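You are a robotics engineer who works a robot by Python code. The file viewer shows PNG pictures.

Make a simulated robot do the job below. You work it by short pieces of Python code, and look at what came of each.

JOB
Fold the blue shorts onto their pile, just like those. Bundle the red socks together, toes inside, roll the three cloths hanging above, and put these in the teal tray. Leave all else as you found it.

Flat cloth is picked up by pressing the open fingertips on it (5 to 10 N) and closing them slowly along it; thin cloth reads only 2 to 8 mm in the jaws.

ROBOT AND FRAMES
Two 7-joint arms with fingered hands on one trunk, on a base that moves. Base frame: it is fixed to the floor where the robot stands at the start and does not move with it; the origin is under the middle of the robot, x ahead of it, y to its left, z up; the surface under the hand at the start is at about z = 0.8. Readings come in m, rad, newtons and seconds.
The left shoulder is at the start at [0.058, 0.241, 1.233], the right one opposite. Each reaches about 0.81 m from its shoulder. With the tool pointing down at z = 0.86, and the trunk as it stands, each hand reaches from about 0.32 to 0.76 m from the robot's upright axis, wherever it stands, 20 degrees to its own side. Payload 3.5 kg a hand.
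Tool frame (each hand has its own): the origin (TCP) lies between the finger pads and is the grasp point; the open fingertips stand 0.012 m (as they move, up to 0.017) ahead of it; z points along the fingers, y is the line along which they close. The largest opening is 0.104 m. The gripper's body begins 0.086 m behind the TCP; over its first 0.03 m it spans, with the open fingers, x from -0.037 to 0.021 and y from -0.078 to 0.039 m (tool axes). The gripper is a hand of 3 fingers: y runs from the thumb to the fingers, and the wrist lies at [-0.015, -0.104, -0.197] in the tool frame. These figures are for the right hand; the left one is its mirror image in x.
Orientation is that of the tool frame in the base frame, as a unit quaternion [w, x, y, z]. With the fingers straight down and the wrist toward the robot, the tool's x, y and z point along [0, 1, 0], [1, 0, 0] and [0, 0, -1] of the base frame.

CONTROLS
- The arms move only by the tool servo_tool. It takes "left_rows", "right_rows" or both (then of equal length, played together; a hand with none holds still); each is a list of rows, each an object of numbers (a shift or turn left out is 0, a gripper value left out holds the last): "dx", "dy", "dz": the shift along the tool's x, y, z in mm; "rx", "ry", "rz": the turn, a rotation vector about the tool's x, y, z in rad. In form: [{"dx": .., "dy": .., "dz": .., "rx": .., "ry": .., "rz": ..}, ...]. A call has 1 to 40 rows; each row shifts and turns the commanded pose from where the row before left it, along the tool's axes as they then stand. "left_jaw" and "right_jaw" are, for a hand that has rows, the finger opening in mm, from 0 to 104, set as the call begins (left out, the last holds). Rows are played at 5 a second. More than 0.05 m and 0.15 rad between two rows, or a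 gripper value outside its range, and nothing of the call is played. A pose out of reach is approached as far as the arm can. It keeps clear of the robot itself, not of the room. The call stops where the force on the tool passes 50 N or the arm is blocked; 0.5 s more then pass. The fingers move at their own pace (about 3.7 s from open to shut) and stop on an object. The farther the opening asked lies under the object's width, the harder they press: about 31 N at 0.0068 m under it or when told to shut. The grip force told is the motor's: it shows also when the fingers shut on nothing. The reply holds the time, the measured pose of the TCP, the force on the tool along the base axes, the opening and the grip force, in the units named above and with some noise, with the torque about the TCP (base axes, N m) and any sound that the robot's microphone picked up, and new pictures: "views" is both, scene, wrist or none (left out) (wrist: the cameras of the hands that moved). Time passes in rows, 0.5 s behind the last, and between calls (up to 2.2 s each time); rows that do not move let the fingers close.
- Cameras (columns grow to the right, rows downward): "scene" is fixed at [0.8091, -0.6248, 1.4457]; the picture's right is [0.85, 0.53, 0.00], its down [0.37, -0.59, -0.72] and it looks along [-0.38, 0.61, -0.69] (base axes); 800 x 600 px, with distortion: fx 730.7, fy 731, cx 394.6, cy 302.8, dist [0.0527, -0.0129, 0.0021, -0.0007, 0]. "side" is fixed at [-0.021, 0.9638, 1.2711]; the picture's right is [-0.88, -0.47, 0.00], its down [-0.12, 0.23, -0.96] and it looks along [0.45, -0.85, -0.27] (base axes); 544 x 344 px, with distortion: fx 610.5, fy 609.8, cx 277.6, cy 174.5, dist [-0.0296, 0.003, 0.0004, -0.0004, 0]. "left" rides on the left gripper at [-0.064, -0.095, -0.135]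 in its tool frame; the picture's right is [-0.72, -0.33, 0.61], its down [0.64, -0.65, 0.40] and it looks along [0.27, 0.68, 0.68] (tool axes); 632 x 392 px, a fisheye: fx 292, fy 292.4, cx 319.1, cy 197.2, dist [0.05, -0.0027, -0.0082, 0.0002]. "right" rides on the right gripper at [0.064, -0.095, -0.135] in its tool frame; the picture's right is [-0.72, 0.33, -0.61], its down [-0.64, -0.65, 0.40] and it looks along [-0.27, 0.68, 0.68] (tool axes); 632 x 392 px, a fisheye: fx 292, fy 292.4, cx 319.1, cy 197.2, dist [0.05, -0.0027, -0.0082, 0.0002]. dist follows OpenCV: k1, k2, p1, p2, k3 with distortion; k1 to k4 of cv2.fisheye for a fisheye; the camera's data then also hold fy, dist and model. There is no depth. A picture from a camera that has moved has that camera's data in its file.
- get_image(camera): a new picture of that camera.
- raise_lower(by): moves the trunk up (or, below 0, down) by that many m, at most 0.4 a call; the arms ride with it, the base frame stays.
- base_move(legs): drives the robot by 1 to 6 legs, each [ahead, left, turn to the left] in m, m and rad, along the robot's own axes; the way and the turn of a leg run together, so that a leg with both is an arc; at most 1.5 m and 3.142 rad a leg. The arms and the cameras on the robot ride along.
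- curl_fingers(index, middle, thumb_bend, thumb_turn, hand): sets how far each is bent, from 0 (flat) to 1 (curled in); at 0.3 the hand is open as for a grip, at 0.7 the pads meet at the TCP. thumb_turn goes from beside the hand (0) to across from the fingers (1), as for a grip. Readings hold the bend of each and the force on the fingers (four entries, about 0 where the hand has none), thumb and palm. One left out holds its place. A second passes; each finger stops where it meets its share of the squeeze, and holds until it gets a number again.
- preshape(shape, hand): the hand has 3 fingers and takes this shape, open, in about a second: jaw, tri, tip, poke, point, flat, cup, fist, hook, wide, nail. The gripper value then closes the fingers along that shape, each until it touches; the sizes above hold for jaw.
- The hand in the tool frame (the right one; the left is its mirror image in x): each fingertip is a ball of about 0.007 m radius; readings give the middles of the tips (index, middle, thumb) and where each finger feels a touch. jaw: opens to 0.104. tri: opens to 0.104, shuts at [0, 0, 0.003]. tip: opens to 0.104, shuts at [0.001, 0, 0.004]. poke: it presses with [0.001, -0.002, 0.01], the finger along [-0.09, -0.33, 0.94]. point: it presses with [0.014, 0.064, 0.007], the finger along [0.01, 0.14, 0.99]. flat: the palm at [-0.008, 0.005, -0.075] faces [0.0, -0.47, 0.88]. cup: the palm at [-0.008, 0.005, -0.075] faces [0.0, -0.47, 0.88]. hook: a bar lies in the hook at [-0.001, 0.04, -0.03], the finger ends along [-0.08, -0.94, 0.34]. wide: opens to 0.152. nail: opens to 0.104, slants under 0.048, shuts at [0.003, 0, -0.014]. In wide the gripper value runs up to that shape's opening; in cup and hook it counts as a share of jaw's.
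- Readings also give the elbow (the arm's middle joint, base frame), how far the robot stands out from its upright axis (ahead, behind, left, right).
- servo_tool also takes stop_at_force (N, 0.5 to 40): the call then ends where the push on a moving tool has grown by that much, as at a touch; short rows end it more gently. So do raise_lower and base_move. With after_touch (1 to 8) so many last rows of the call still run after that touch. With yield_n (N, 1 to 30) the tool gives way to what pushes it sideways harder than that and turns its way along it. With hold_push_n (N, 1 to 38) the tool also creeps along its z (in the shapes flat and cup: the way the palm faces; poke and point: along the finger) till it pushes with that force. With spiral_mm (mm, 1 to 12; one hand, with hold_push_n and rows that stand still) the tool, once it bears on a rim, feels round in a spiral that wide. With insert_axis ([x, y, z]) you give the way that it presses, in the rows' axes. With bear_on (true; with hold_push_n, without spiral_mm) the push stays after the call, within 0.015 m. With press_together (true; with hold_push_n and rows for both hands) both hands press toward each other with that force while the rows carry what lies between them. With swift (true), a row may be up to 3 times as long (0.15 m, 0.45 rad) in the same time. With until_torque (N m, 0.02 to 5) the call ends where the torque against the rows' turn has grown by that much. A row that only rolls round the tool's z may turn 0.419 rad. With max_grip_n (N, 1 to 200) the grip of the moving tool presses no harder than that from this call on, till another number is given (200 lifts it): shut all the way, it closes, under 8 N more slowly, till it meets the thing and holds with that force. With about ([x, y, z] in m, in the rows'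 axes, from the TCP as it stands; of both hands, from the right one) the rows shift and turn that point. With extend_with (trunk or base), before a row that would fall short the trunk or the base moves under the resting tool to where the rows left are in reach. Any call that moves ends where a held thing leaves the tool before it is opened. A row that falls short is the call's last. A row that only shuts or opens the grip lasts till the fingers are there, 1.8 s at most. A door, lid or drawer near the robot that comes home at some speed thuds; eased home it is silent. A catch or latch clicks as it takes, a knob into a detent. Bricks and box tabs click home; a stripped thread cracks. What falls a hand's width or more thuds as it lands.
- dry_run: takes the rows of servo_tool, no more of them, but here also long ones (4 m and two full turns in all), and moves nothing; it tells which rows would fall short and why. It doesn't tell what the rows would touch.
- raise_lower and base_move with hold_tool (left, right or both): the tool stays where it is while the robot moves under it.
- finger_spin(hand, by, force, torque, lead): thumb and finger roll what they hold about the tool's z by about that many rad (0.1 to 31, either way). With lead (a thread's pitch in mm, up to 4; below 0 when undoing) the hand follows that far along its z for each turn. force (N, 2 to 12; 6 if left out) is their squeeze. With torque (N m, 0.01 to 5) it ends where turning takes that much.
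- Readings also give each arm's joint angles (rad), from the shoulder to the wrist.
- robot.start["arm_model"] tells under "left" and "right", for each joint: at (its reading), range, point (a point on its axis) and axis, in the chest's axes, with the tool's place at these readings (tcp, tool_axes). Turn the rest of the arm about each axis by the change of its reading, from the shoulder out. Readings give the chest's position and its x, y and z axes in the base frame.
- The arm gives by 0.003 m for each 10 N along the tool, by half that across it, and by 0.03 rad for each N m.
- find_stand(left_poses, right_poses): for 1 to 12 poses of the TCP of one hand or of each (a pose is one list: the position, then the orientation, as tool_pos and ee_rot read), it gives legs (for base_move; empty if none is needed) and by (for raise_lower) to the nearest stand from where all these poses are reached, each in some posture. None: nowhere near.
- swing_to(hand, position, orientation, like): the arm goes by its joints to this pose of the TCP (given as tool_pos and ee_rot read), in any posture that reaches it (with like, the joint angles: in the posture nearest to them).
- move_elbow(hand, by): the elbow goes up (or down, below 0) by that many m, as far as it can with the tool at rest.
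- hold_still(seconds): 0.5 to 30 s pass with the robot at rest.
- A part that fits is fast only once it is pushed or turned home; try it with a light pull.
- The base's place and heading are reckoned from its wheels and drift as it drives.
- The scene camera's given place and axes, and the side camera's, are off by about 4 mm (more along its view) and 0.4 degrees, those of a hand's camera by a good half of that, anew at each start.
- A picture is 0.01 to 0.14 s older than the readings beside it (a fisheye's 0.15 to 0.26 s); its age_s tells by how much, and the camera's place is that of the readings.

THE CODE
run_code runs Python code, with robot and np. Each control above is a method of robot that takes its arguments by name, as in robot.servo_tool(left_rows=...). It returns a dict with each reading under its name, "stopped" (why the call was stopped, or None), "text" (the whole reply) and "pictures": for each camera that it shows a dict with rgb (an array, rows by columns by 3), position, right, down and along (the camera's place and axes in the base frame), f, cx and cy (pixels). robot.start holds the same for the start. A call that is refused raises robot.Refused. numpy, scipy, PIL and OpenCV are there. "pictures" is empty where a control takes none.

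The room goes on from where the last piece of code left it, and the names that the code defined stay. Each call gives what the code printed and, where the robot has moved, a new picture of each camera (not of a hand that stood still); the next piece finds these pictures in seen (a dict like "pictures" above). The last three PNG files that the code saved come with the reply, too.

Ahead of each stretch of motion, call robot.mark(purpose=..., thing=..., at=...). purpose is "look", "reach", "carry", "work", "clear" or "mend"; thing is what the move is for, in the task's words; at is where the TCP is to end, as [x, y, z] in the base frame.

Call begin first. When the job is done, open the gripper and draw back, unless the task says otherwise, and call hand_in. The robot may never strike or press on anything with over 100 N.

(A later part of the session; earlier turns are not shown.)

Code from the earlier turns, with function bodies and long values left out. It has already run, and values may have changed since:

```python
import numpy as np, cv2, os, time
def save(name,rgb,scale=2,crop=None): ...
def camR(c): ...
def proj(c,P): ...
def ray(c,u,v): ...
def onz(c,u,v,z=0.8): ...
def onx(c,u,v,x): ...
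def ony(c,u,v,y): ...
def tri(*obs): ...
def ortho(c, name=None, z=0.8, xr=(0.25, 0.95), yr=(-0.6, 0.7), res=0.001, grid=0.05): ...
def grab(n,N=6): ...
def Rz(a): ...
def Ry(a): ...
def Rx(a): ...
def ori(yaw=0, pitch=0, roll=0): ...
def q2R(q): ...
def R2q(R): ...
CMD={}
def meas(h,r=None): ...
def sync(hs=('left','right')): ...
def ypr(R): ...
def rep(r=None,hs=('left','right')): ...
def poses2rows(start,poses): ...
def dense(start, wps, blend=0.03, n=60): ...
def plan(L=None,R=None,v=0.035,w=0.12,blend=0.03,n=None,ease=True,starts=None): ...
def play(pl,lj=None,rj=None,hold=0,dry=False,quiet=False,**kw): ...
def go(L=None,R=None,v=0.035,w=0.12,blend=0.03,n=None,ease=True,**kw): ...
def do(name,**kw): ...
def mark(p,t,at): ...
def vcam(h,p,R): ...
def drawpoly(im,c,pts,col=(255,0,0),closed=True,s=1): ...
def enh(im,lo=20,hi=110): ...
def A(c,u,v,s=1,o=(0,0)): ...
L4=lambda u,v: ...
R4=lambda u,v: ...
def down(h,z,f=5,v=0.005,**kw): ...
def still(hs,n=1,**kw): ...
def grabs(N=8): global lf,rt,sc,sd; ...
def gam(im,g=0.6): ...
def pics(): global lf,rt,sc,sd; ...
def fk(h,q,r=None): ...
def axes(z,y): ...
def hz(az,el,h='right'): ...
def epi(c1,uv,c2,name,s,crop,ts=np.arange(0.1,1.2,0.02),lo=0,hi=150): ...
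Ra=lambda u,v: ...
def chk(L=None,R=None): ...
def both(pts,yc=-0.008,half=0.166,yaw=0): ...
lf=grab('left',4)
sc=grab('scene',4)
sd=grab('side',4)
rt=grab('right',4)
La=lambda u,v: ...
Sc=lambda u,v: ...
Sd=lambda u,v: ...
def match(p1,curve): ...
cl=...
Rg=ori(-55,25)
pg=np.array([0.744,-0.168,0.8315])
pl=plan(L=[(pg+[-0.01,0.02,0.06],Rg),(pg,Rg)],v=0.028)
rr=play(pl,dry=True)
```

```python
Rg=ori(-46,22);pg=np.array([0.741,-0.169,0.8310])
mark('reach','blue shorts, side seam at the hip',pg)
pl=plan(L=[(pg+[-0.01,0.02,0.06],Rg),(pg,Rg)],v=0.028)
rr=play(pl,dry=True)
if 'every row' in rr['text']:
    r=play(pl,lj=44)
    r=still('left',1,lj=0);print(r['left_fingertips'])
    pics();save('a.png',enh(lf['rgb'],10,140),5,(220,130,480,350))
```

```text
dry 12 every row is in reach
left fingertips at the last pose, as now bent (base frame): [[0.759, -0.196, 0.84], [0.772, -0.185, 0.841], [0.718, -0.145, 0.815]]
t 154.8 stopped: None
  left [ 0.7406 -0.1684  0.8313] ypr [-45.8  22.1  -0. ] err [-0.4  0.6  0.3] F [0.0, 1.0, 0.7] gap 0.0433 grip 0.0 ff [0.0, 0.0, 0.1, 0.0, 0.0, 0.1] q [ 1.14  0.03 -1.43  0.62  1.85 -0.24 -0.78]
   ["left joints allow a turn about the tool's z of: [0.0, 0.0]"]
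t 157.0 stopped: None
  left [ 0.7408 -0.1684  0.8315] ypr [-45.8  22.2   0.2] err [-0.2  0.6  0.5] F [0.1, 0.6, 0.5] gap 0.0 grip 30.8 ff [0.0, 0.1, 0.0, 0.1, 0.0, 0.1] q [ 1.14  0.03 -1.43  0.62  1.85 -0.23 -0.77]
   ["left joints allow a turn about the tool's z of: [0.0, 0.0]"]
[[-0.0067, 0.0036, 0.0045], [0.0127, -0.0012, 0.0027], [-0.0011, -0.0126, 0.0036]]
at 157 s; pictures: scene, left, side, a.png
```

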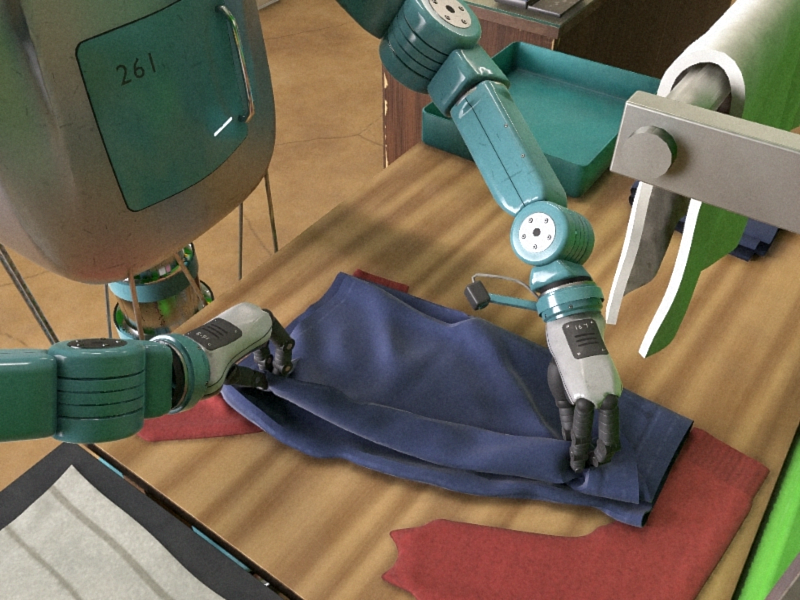

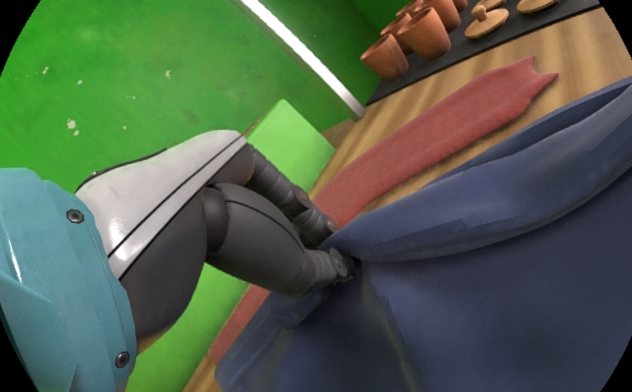

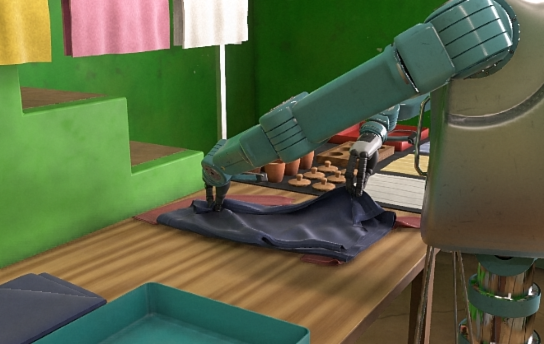

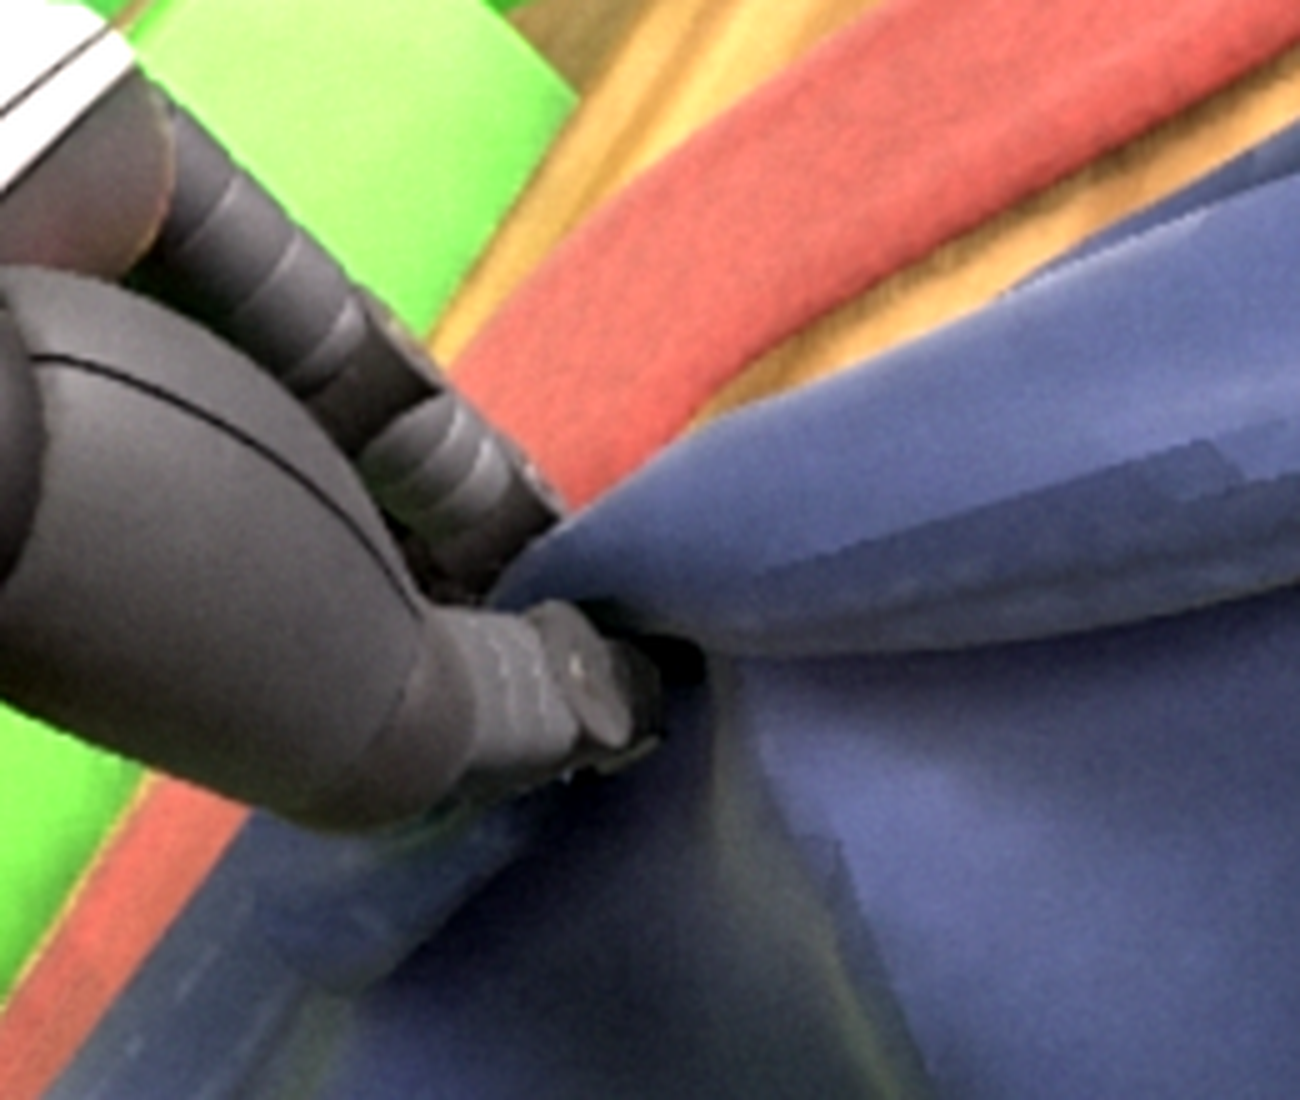

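```python
mark('mend','blue shorts',(0.742,-0.02,0.985))
pl=plan(R=[((0.432,-0.20,0.955),ori(85,12)),((0.432,-0.10,1.025),ori(86,6)),((0.432,-0.025,1.045),ori(88,0))],
        L=[((0.742,-0.14,0.915),ori(-48,18)),((0.742,-0.075,0.97),ori(-55,12)),((0.742,-0.02,0.985),ori(-60,8))],v=0.03)
print([round(float(np.linalg.norm(a[0]-b[0])),3) for a,b in zip(pl['left'],pl['right'])])
rr=play(pl,dry=True)
if 'every row' in rr['text']:
    r=play(pl)
    pics();save('a.png',enh(sd['rgb'],10,150),5,(130,110,420,290))
    save('b.png',enh(sc['rgb'],10,170),2.5,(180,80,780,560))
```

```text
[0.328, 0.325, 0.322, 0.319, 0.318, 0.317, 0.316, 0.316, 0.316, 0.316, 0.316, 0.316]
dry 12 every row is in reach
left fingertips at the last pose, as now bent (base frame): [[0.738, -0.025, 0.982], [0.751, -0.013, 0.982], [0.734, -0.01, 0.98]]
right fingertips at the last pose, as now bent (base frame): [[0.426, -0.019, 1.04], [0.444, -0.023, 1.041], [0.431, -0.031, 1.042]]
t 160.1 stopped: None
  left [ 0.7415 -0.0187  0.9856] ypr [-60.2   8.   -0.2] err [-0.5  1.3  0.6] F [1.4, 0.2, -0.1] gap 0.0 grip 30.7 ff [0.1, 0.0, 0.0, 0.0, 0.0, 0.1] q [ 1.52  0.41 -1.49  0.9   1.97 -0.87 -0.78]
  right [ 0.4313 -0.0248  1.0452] ypr [87.9 -0.   0.2] err [-0.7  0.2  0.2] F [0.4, -0.7, -0.7] gap 0.0 grip 31.3 ff [0.1, 0.0, 0.0, 0.1, 0.0, 0.0] q [ 1.52  0.21 -1.39  1.92  1.38 -1.12  0.16]
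   ["left joints allow a turn about the tool's z of: [0.175, -0.349]", "right joints allow a turn about the tool's z of: [2.443, -2.094]"]
at 160 s; pictures: scene, right, left, side, a.png, b.png
```

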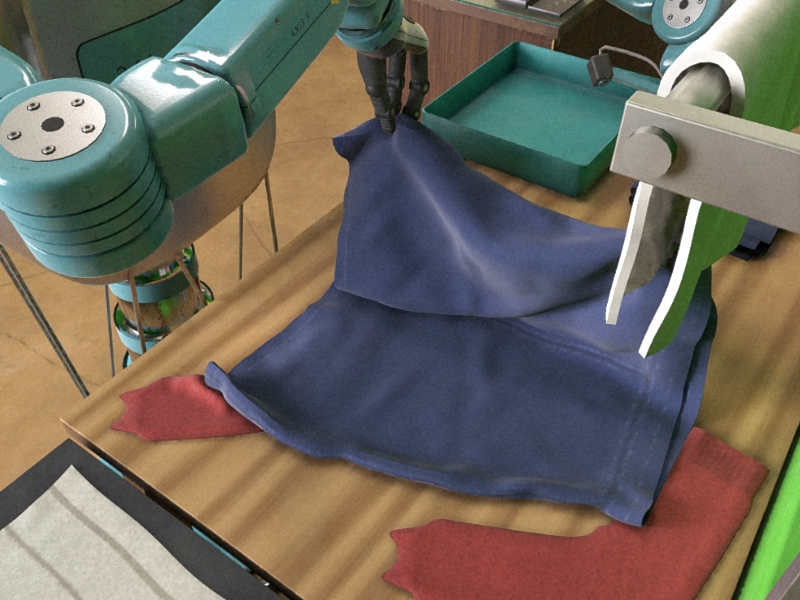

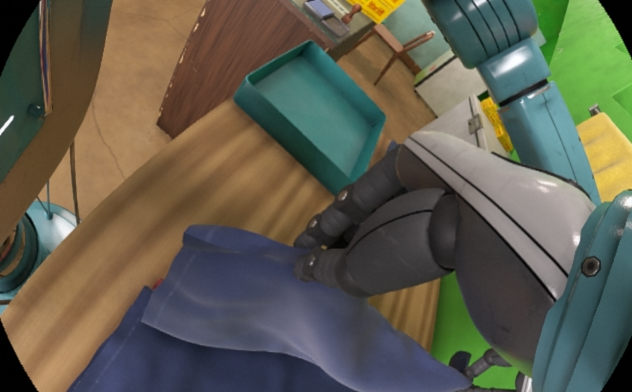

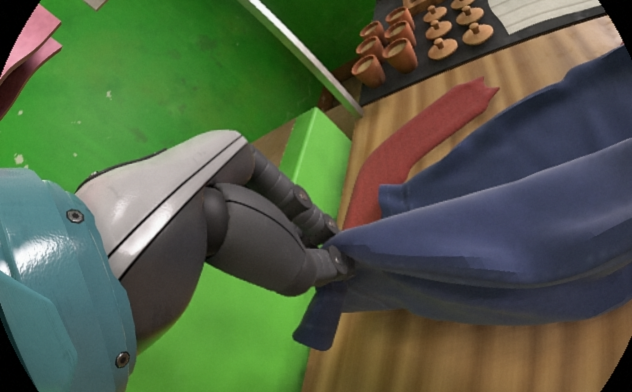

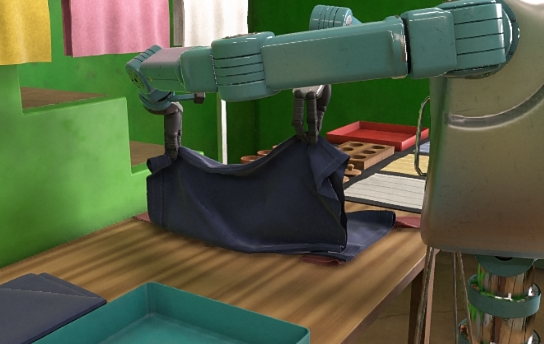

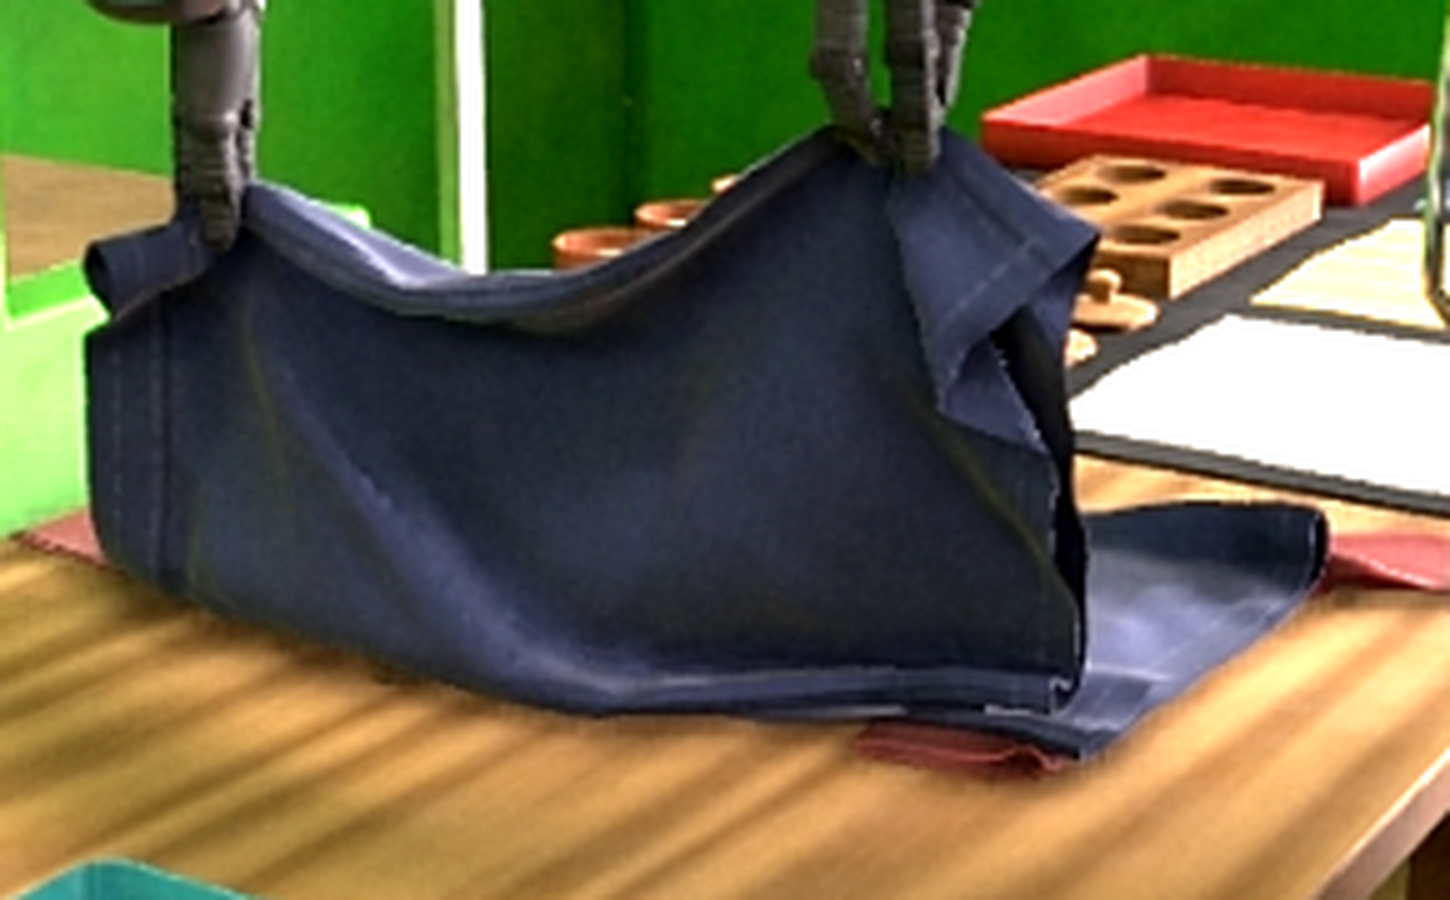

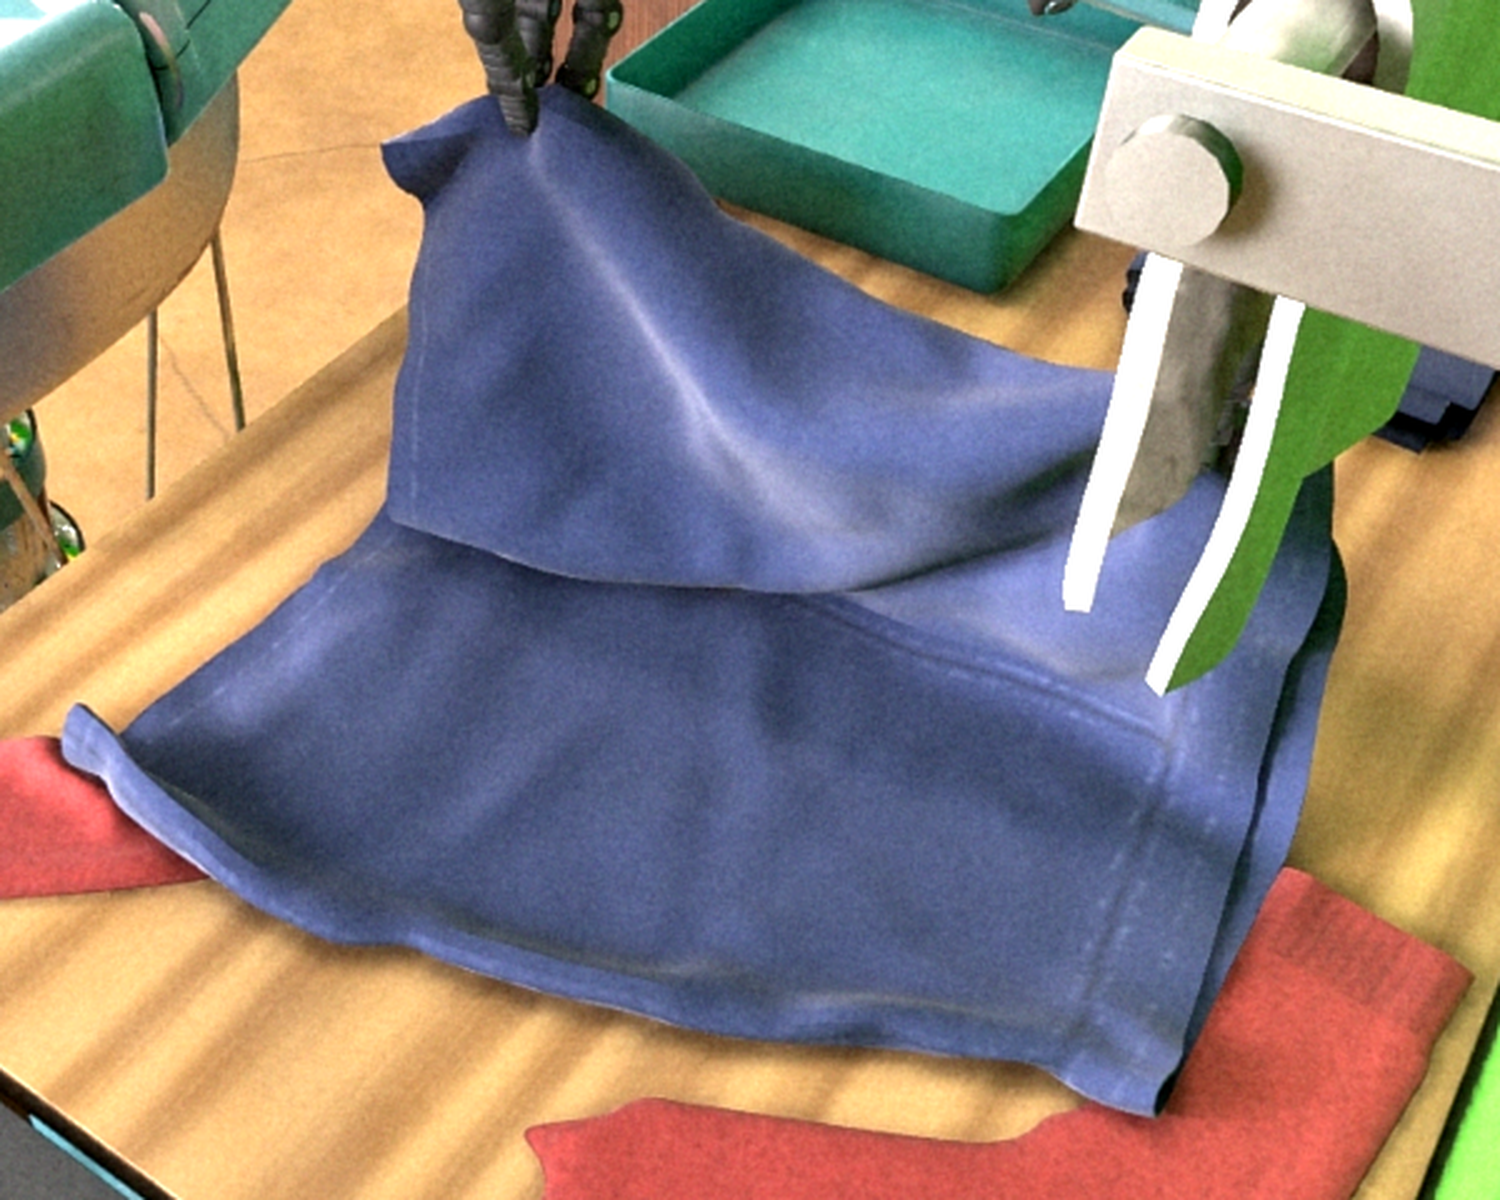

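```python
mark('work','blue shorts',(0.746,-0.18,0.835))
pl=plan(R=[((0.428,-0.12,1.005),ori(88,12)),((0.428,-0.21,0.925),ori(86,22)),((0.428,-0.265,0.845),ori(84,28))],
        L=[((0.746,-0.08,0.955),ori(-55,6)),((0.746,-0.14,0.895),ori(-48,10)),((0.746,-0.18,0.838),ori(-40,16))],v=0.025)
print([round(float(np.linalg.norm(a[0]-b[0])),3) for a,b in zip(pl['left'],pl['right'])])
rr=play(pl,dry=True)
if 'every row' in rr['text']:
    r=play(pl);print(r['right_elbow'])
    pics();save('a.png',enh(sd['rgb'],10,150),5,(130,140,420,290))
    ortho(sc,'o1.png',z=0.81,xr=(0.3,0.88),yr=(-0.38,0.08),res=0.0005)
```

```text
[0.317, 0.318, 0.32, 0.323, 0.324, 0.325, 0.325, 0.326, 0.327, 0.327, 0.328, 0.328, 0.329, 0.329]
dry 14 every row is in reach
left fingertips at the last pose, as now bent (base frame): [[0.745, -0.186, 0.835], [0.752, -0.17, 0.835], [0.736, -0.174, 0.831]]
right fingertips at the last pose, as now bent (base frame): [[0.422, -0.257, 0.843], [0.44, -0.262, 0.843], [0.427, -0.269, 0.84]]
t 163.7 stopped: None
  left [ 0.7454 -0.179   0.8387] ypr [-39.9  15.7  -0.1] err [-0.6  1.   0.7] F [0.8, 0.2, -0.2] gap 0.0 grip 31.3 ff [0.0, 0.0, 0.0, 0.0, 0.0, 0.0] q [ 1.3  -0.05 -1.82  0.57  1.61 -0.22 -0.08]
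  right [ 0.4277 -0.2652  0.8449] ypr [83.8 27.9  0.1] err [-0.3 -0.2 -0.1] F [0.8, 0.1, -0.5] gap 0.0 grip 30.8 ff [0.1, 0.1, 0.1, 0.0, 0.1, 0.1] q [ 0.59  1.07 -1.16  1.88  2.26 -0.58 -1.6 ]
   ["left joints allow a turn about the tool's z of: [0.0, 0.0]", "right joints allow a turn about the tool's z of: [1.396, -4.014]"]
[0.236, -0.621, 1.09]
at 164 s; pictures: scene, right, left, side, a.png, o1.png
```

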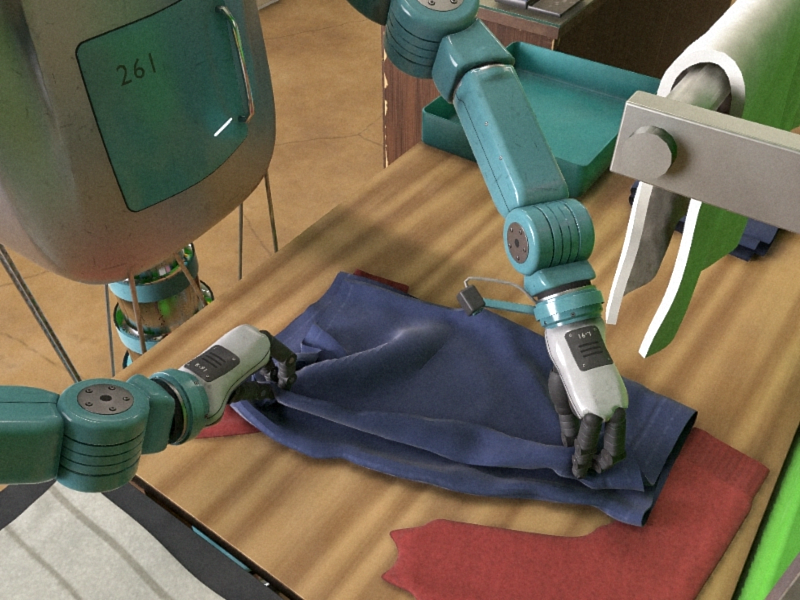

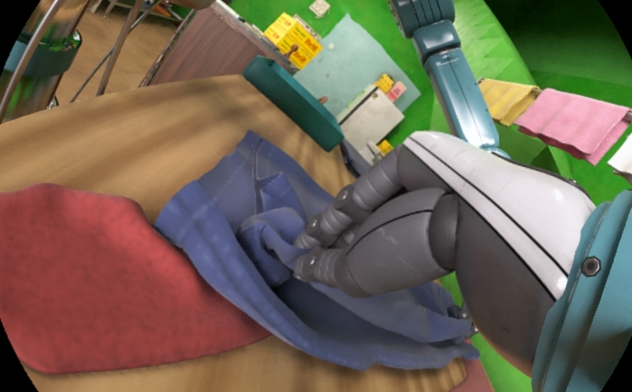

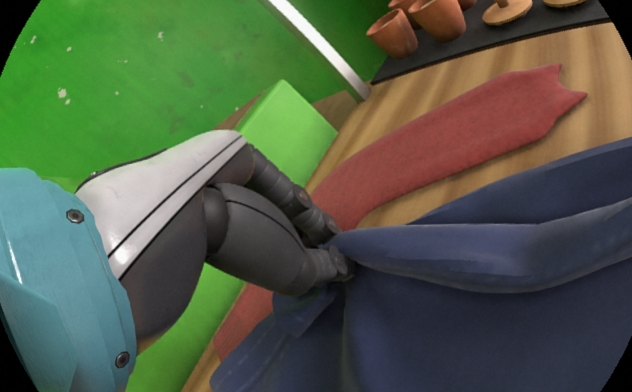

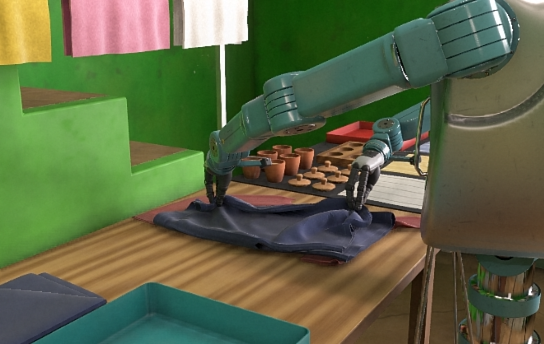

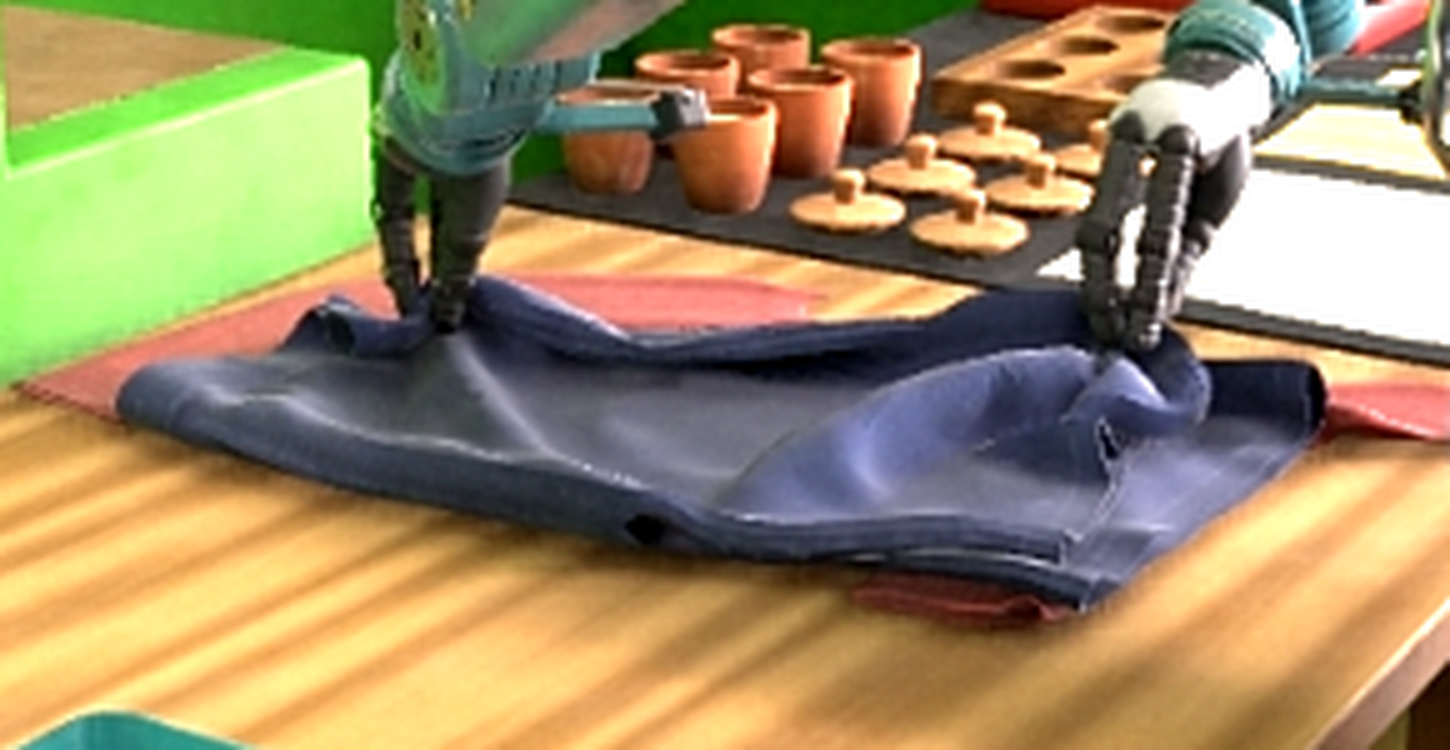

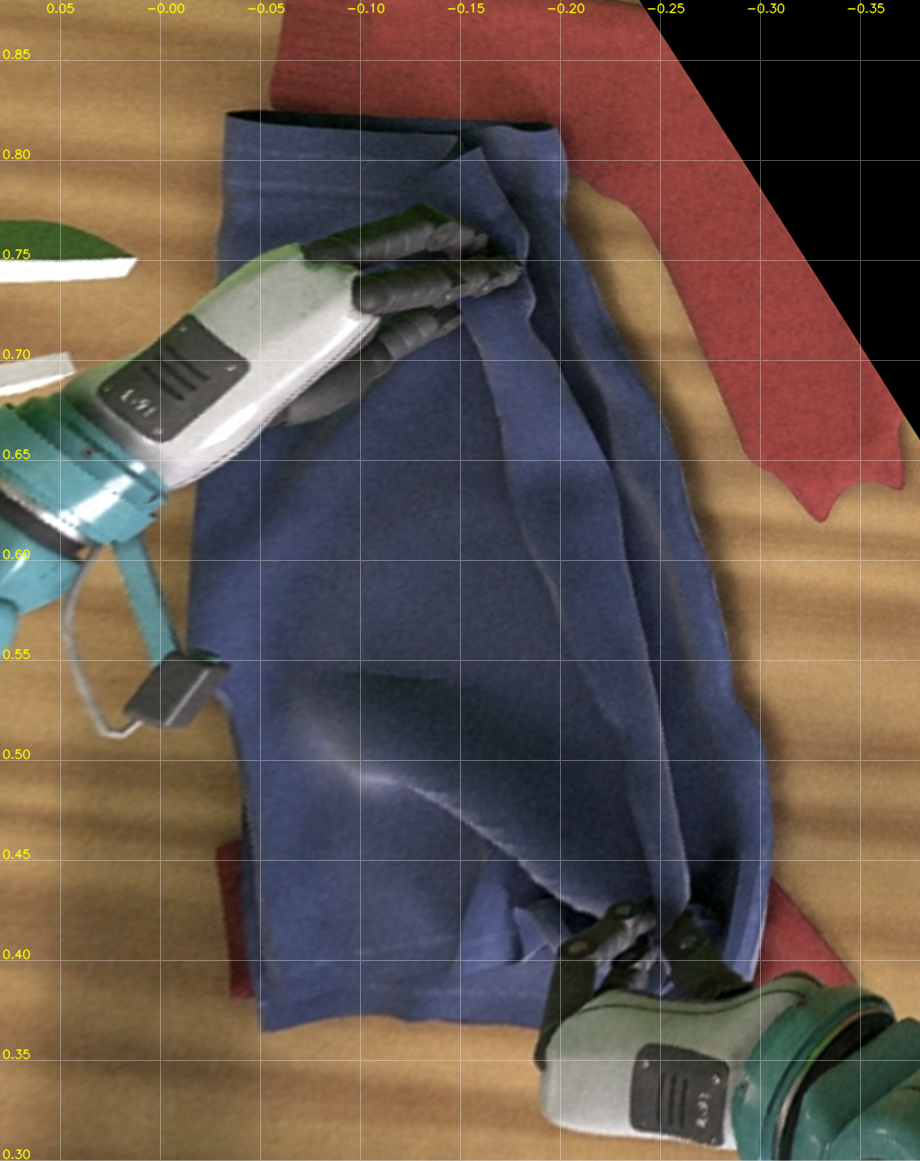

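```python
mark('reach','blue shorts, top hem corner',(0.42,-0.26,0.90))
p,R=CMD['right']
pl={'right':[(p,R)]*4}
pl['right']+=plan(R=[(p+np.array([0,-0.005,0.04]),R),((0.43,-0.25,0.915),ori(72,5))],v=0.025)['right']
r=play(pl,rj=50)
pics();save('a.png',enh(rt['rgb'],10,150),6,(150,110,400,350))
save('b.png',enh(sc['rgb'],10,150),6,(190,260,440,470))
ortho(rt,'o1.png',z=0.815,xr=(0.32,0.56),yr=(-0.33,-0.03),res=0.0003,grid=0.02);
```

```text
t 167.4 stopped: None
  right [ 0.4294 -0.2497  0.9155] ypr [71.8  5.1  0. ] err [-0.6  0.3  0.5] F [0.0, -0.2, -0.3] gap 0.0496 grip 0.1 ff [0.0, 0.1, 0.0, 0.0, 0.1, 0.1] q [ 1.08  1.07 -1.42  2.3   1.13 -0.74 -0.04]
   ["right joints allow a turn about the tool's z of: [0.698, -3.665]"]
at 167 s; pictures: scene, right, side, a.png, b.png, o1.png
```

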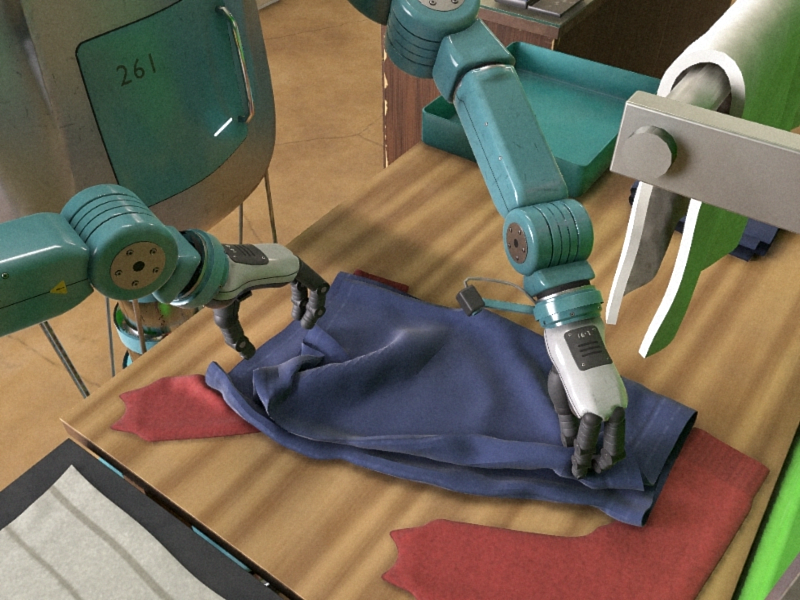

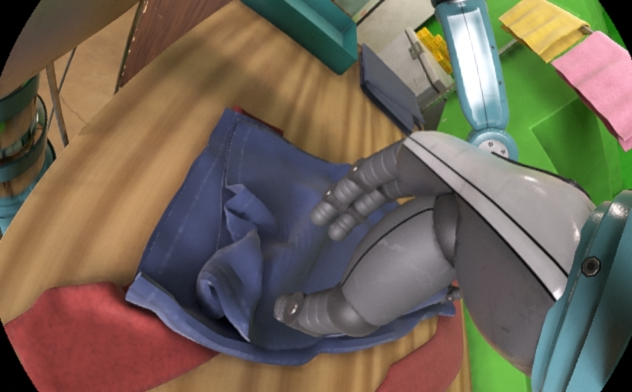

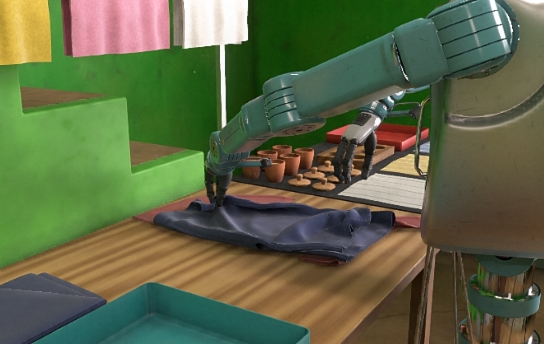

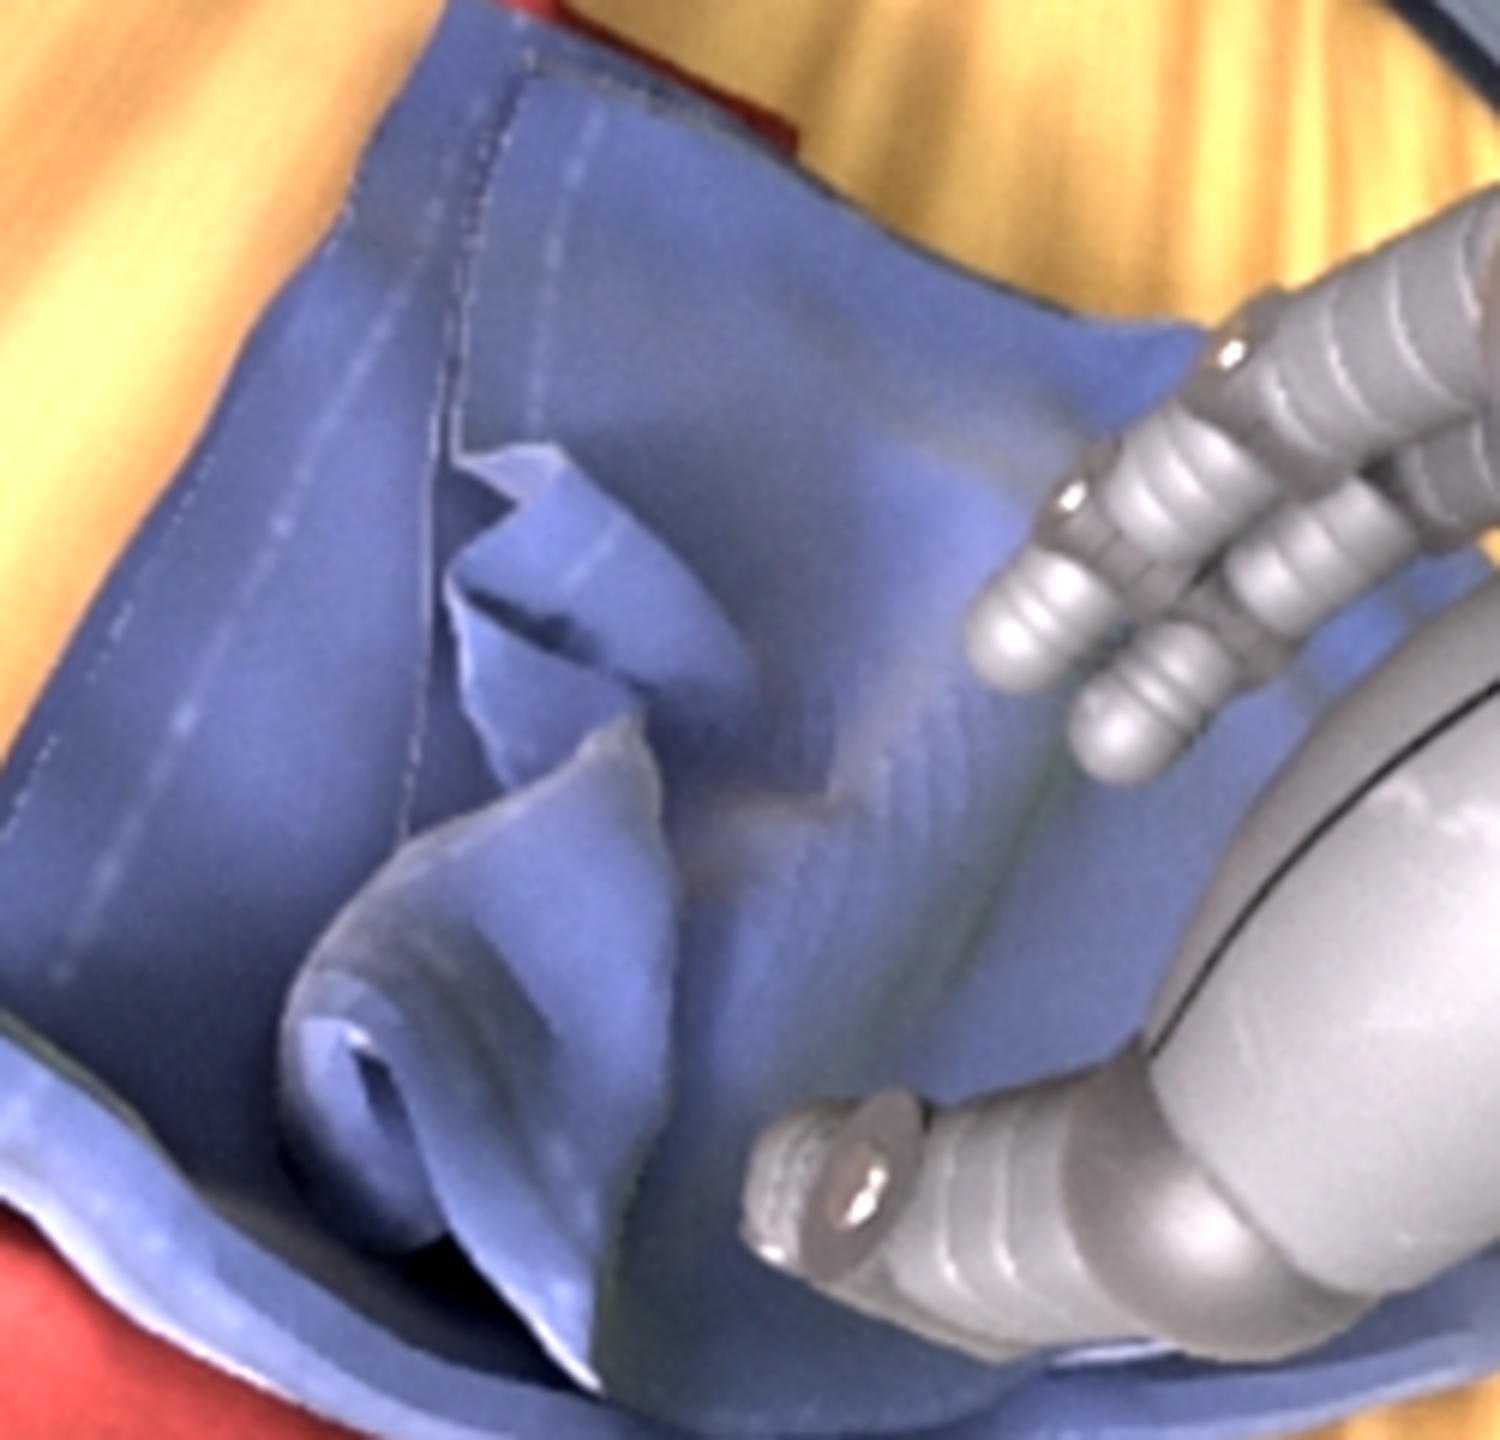

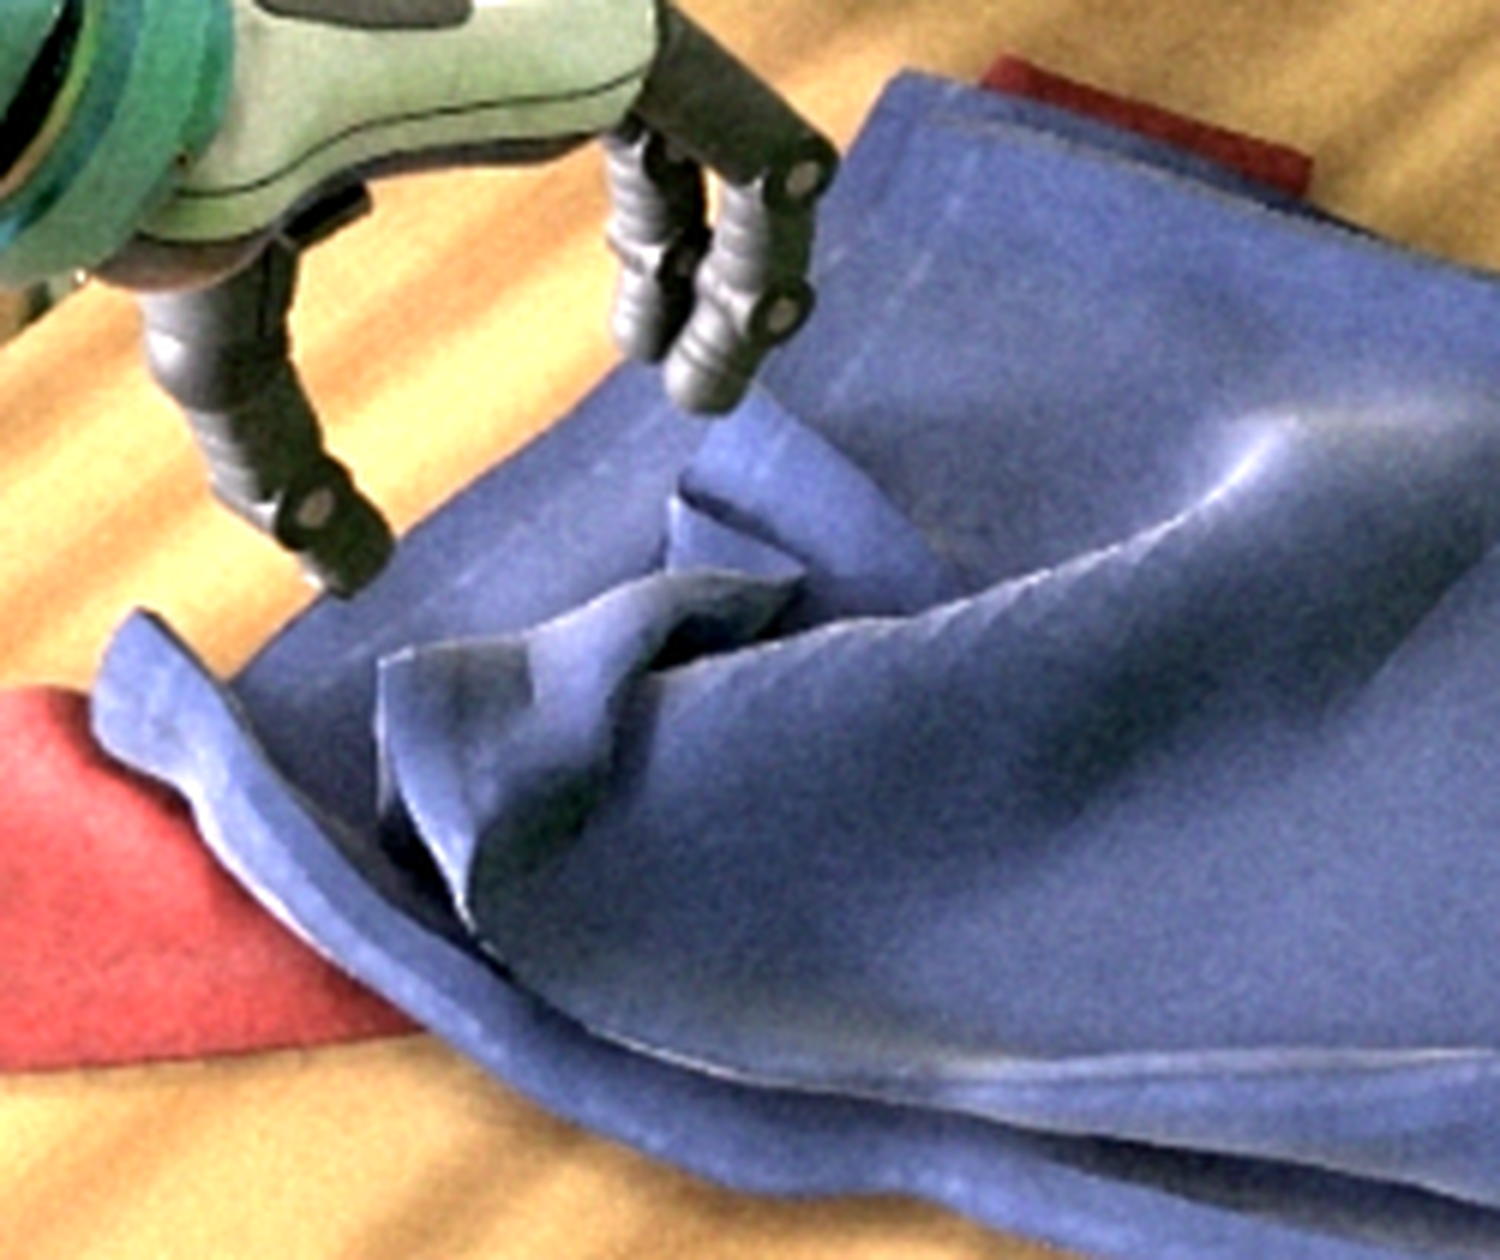

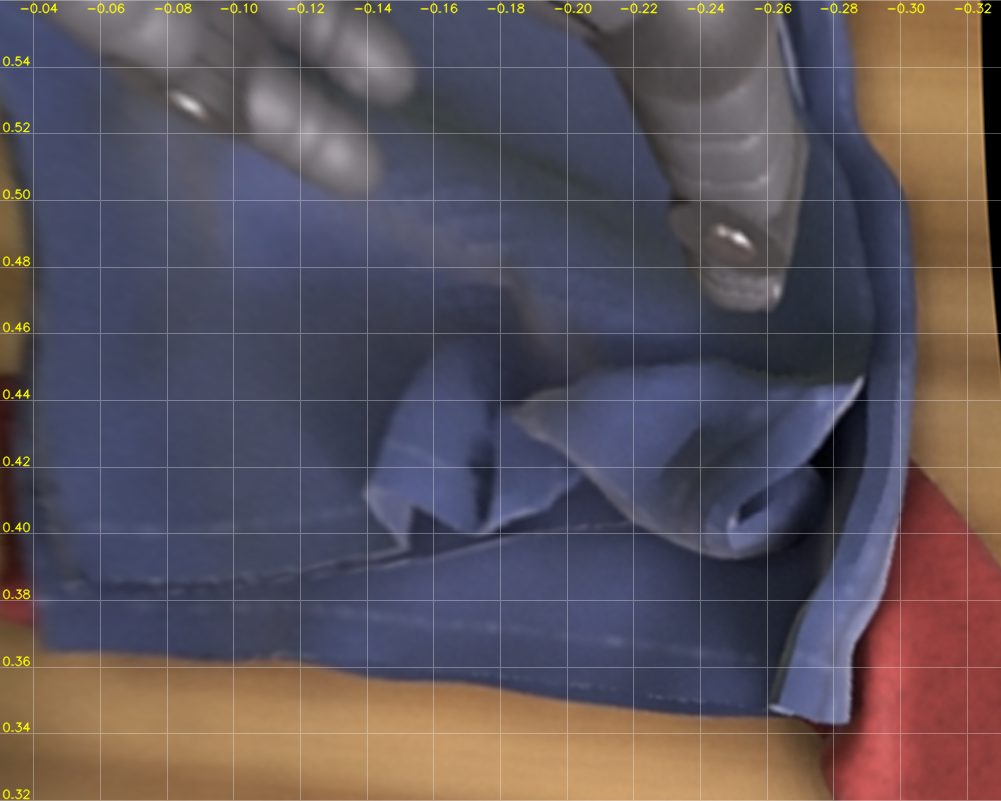

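```python
Ra=lambda u,v:A(rt,u,v,6,(150,110));Sc=lambda u,v:A(sc,u,v,6,(190,260))
print('peak',tri(Ra(325,975),Sc(382,662)),tri(Ra(355,1035),Sc(382,662)))
print('lobe tip',tri(Ra(635,708),Sc(803,572)))
print('old grip',tri(Ra(598,1388),Sc(467,915)))
print('mid lobe',tri(Ra(410,845),Sc(530,635)))
print('bottom corner',tri((rt,137,272),Sc(140,610)))
sd=grab('side',4);save('a.png',enh(sd['rgb'],10,130),12,(300,185,410,270))
```

```text
peak (array([ 0.3921, -0.2514,  0.8292]), [0.0032, 0.0032]) (array([ 0.3966, -0.2577,  0.8355]), [0.001, 0.001])
lobe tip (array([ 0.4359, -0.1834,  0.8145]), [0.0018, 0.0018])
old grip (array([ 0.4412, -0.2907,  0.8264]), [0.0, 0.0])
mid lobe (array([ 0.403 , -0.224 ,  0.8172]), [0.0033, 0.0033])
bottom corner (array([ 0.3449, -0.2669,  0.8278]), [0.0011, 0.0011])
at 167 s; pictures: a.png
```

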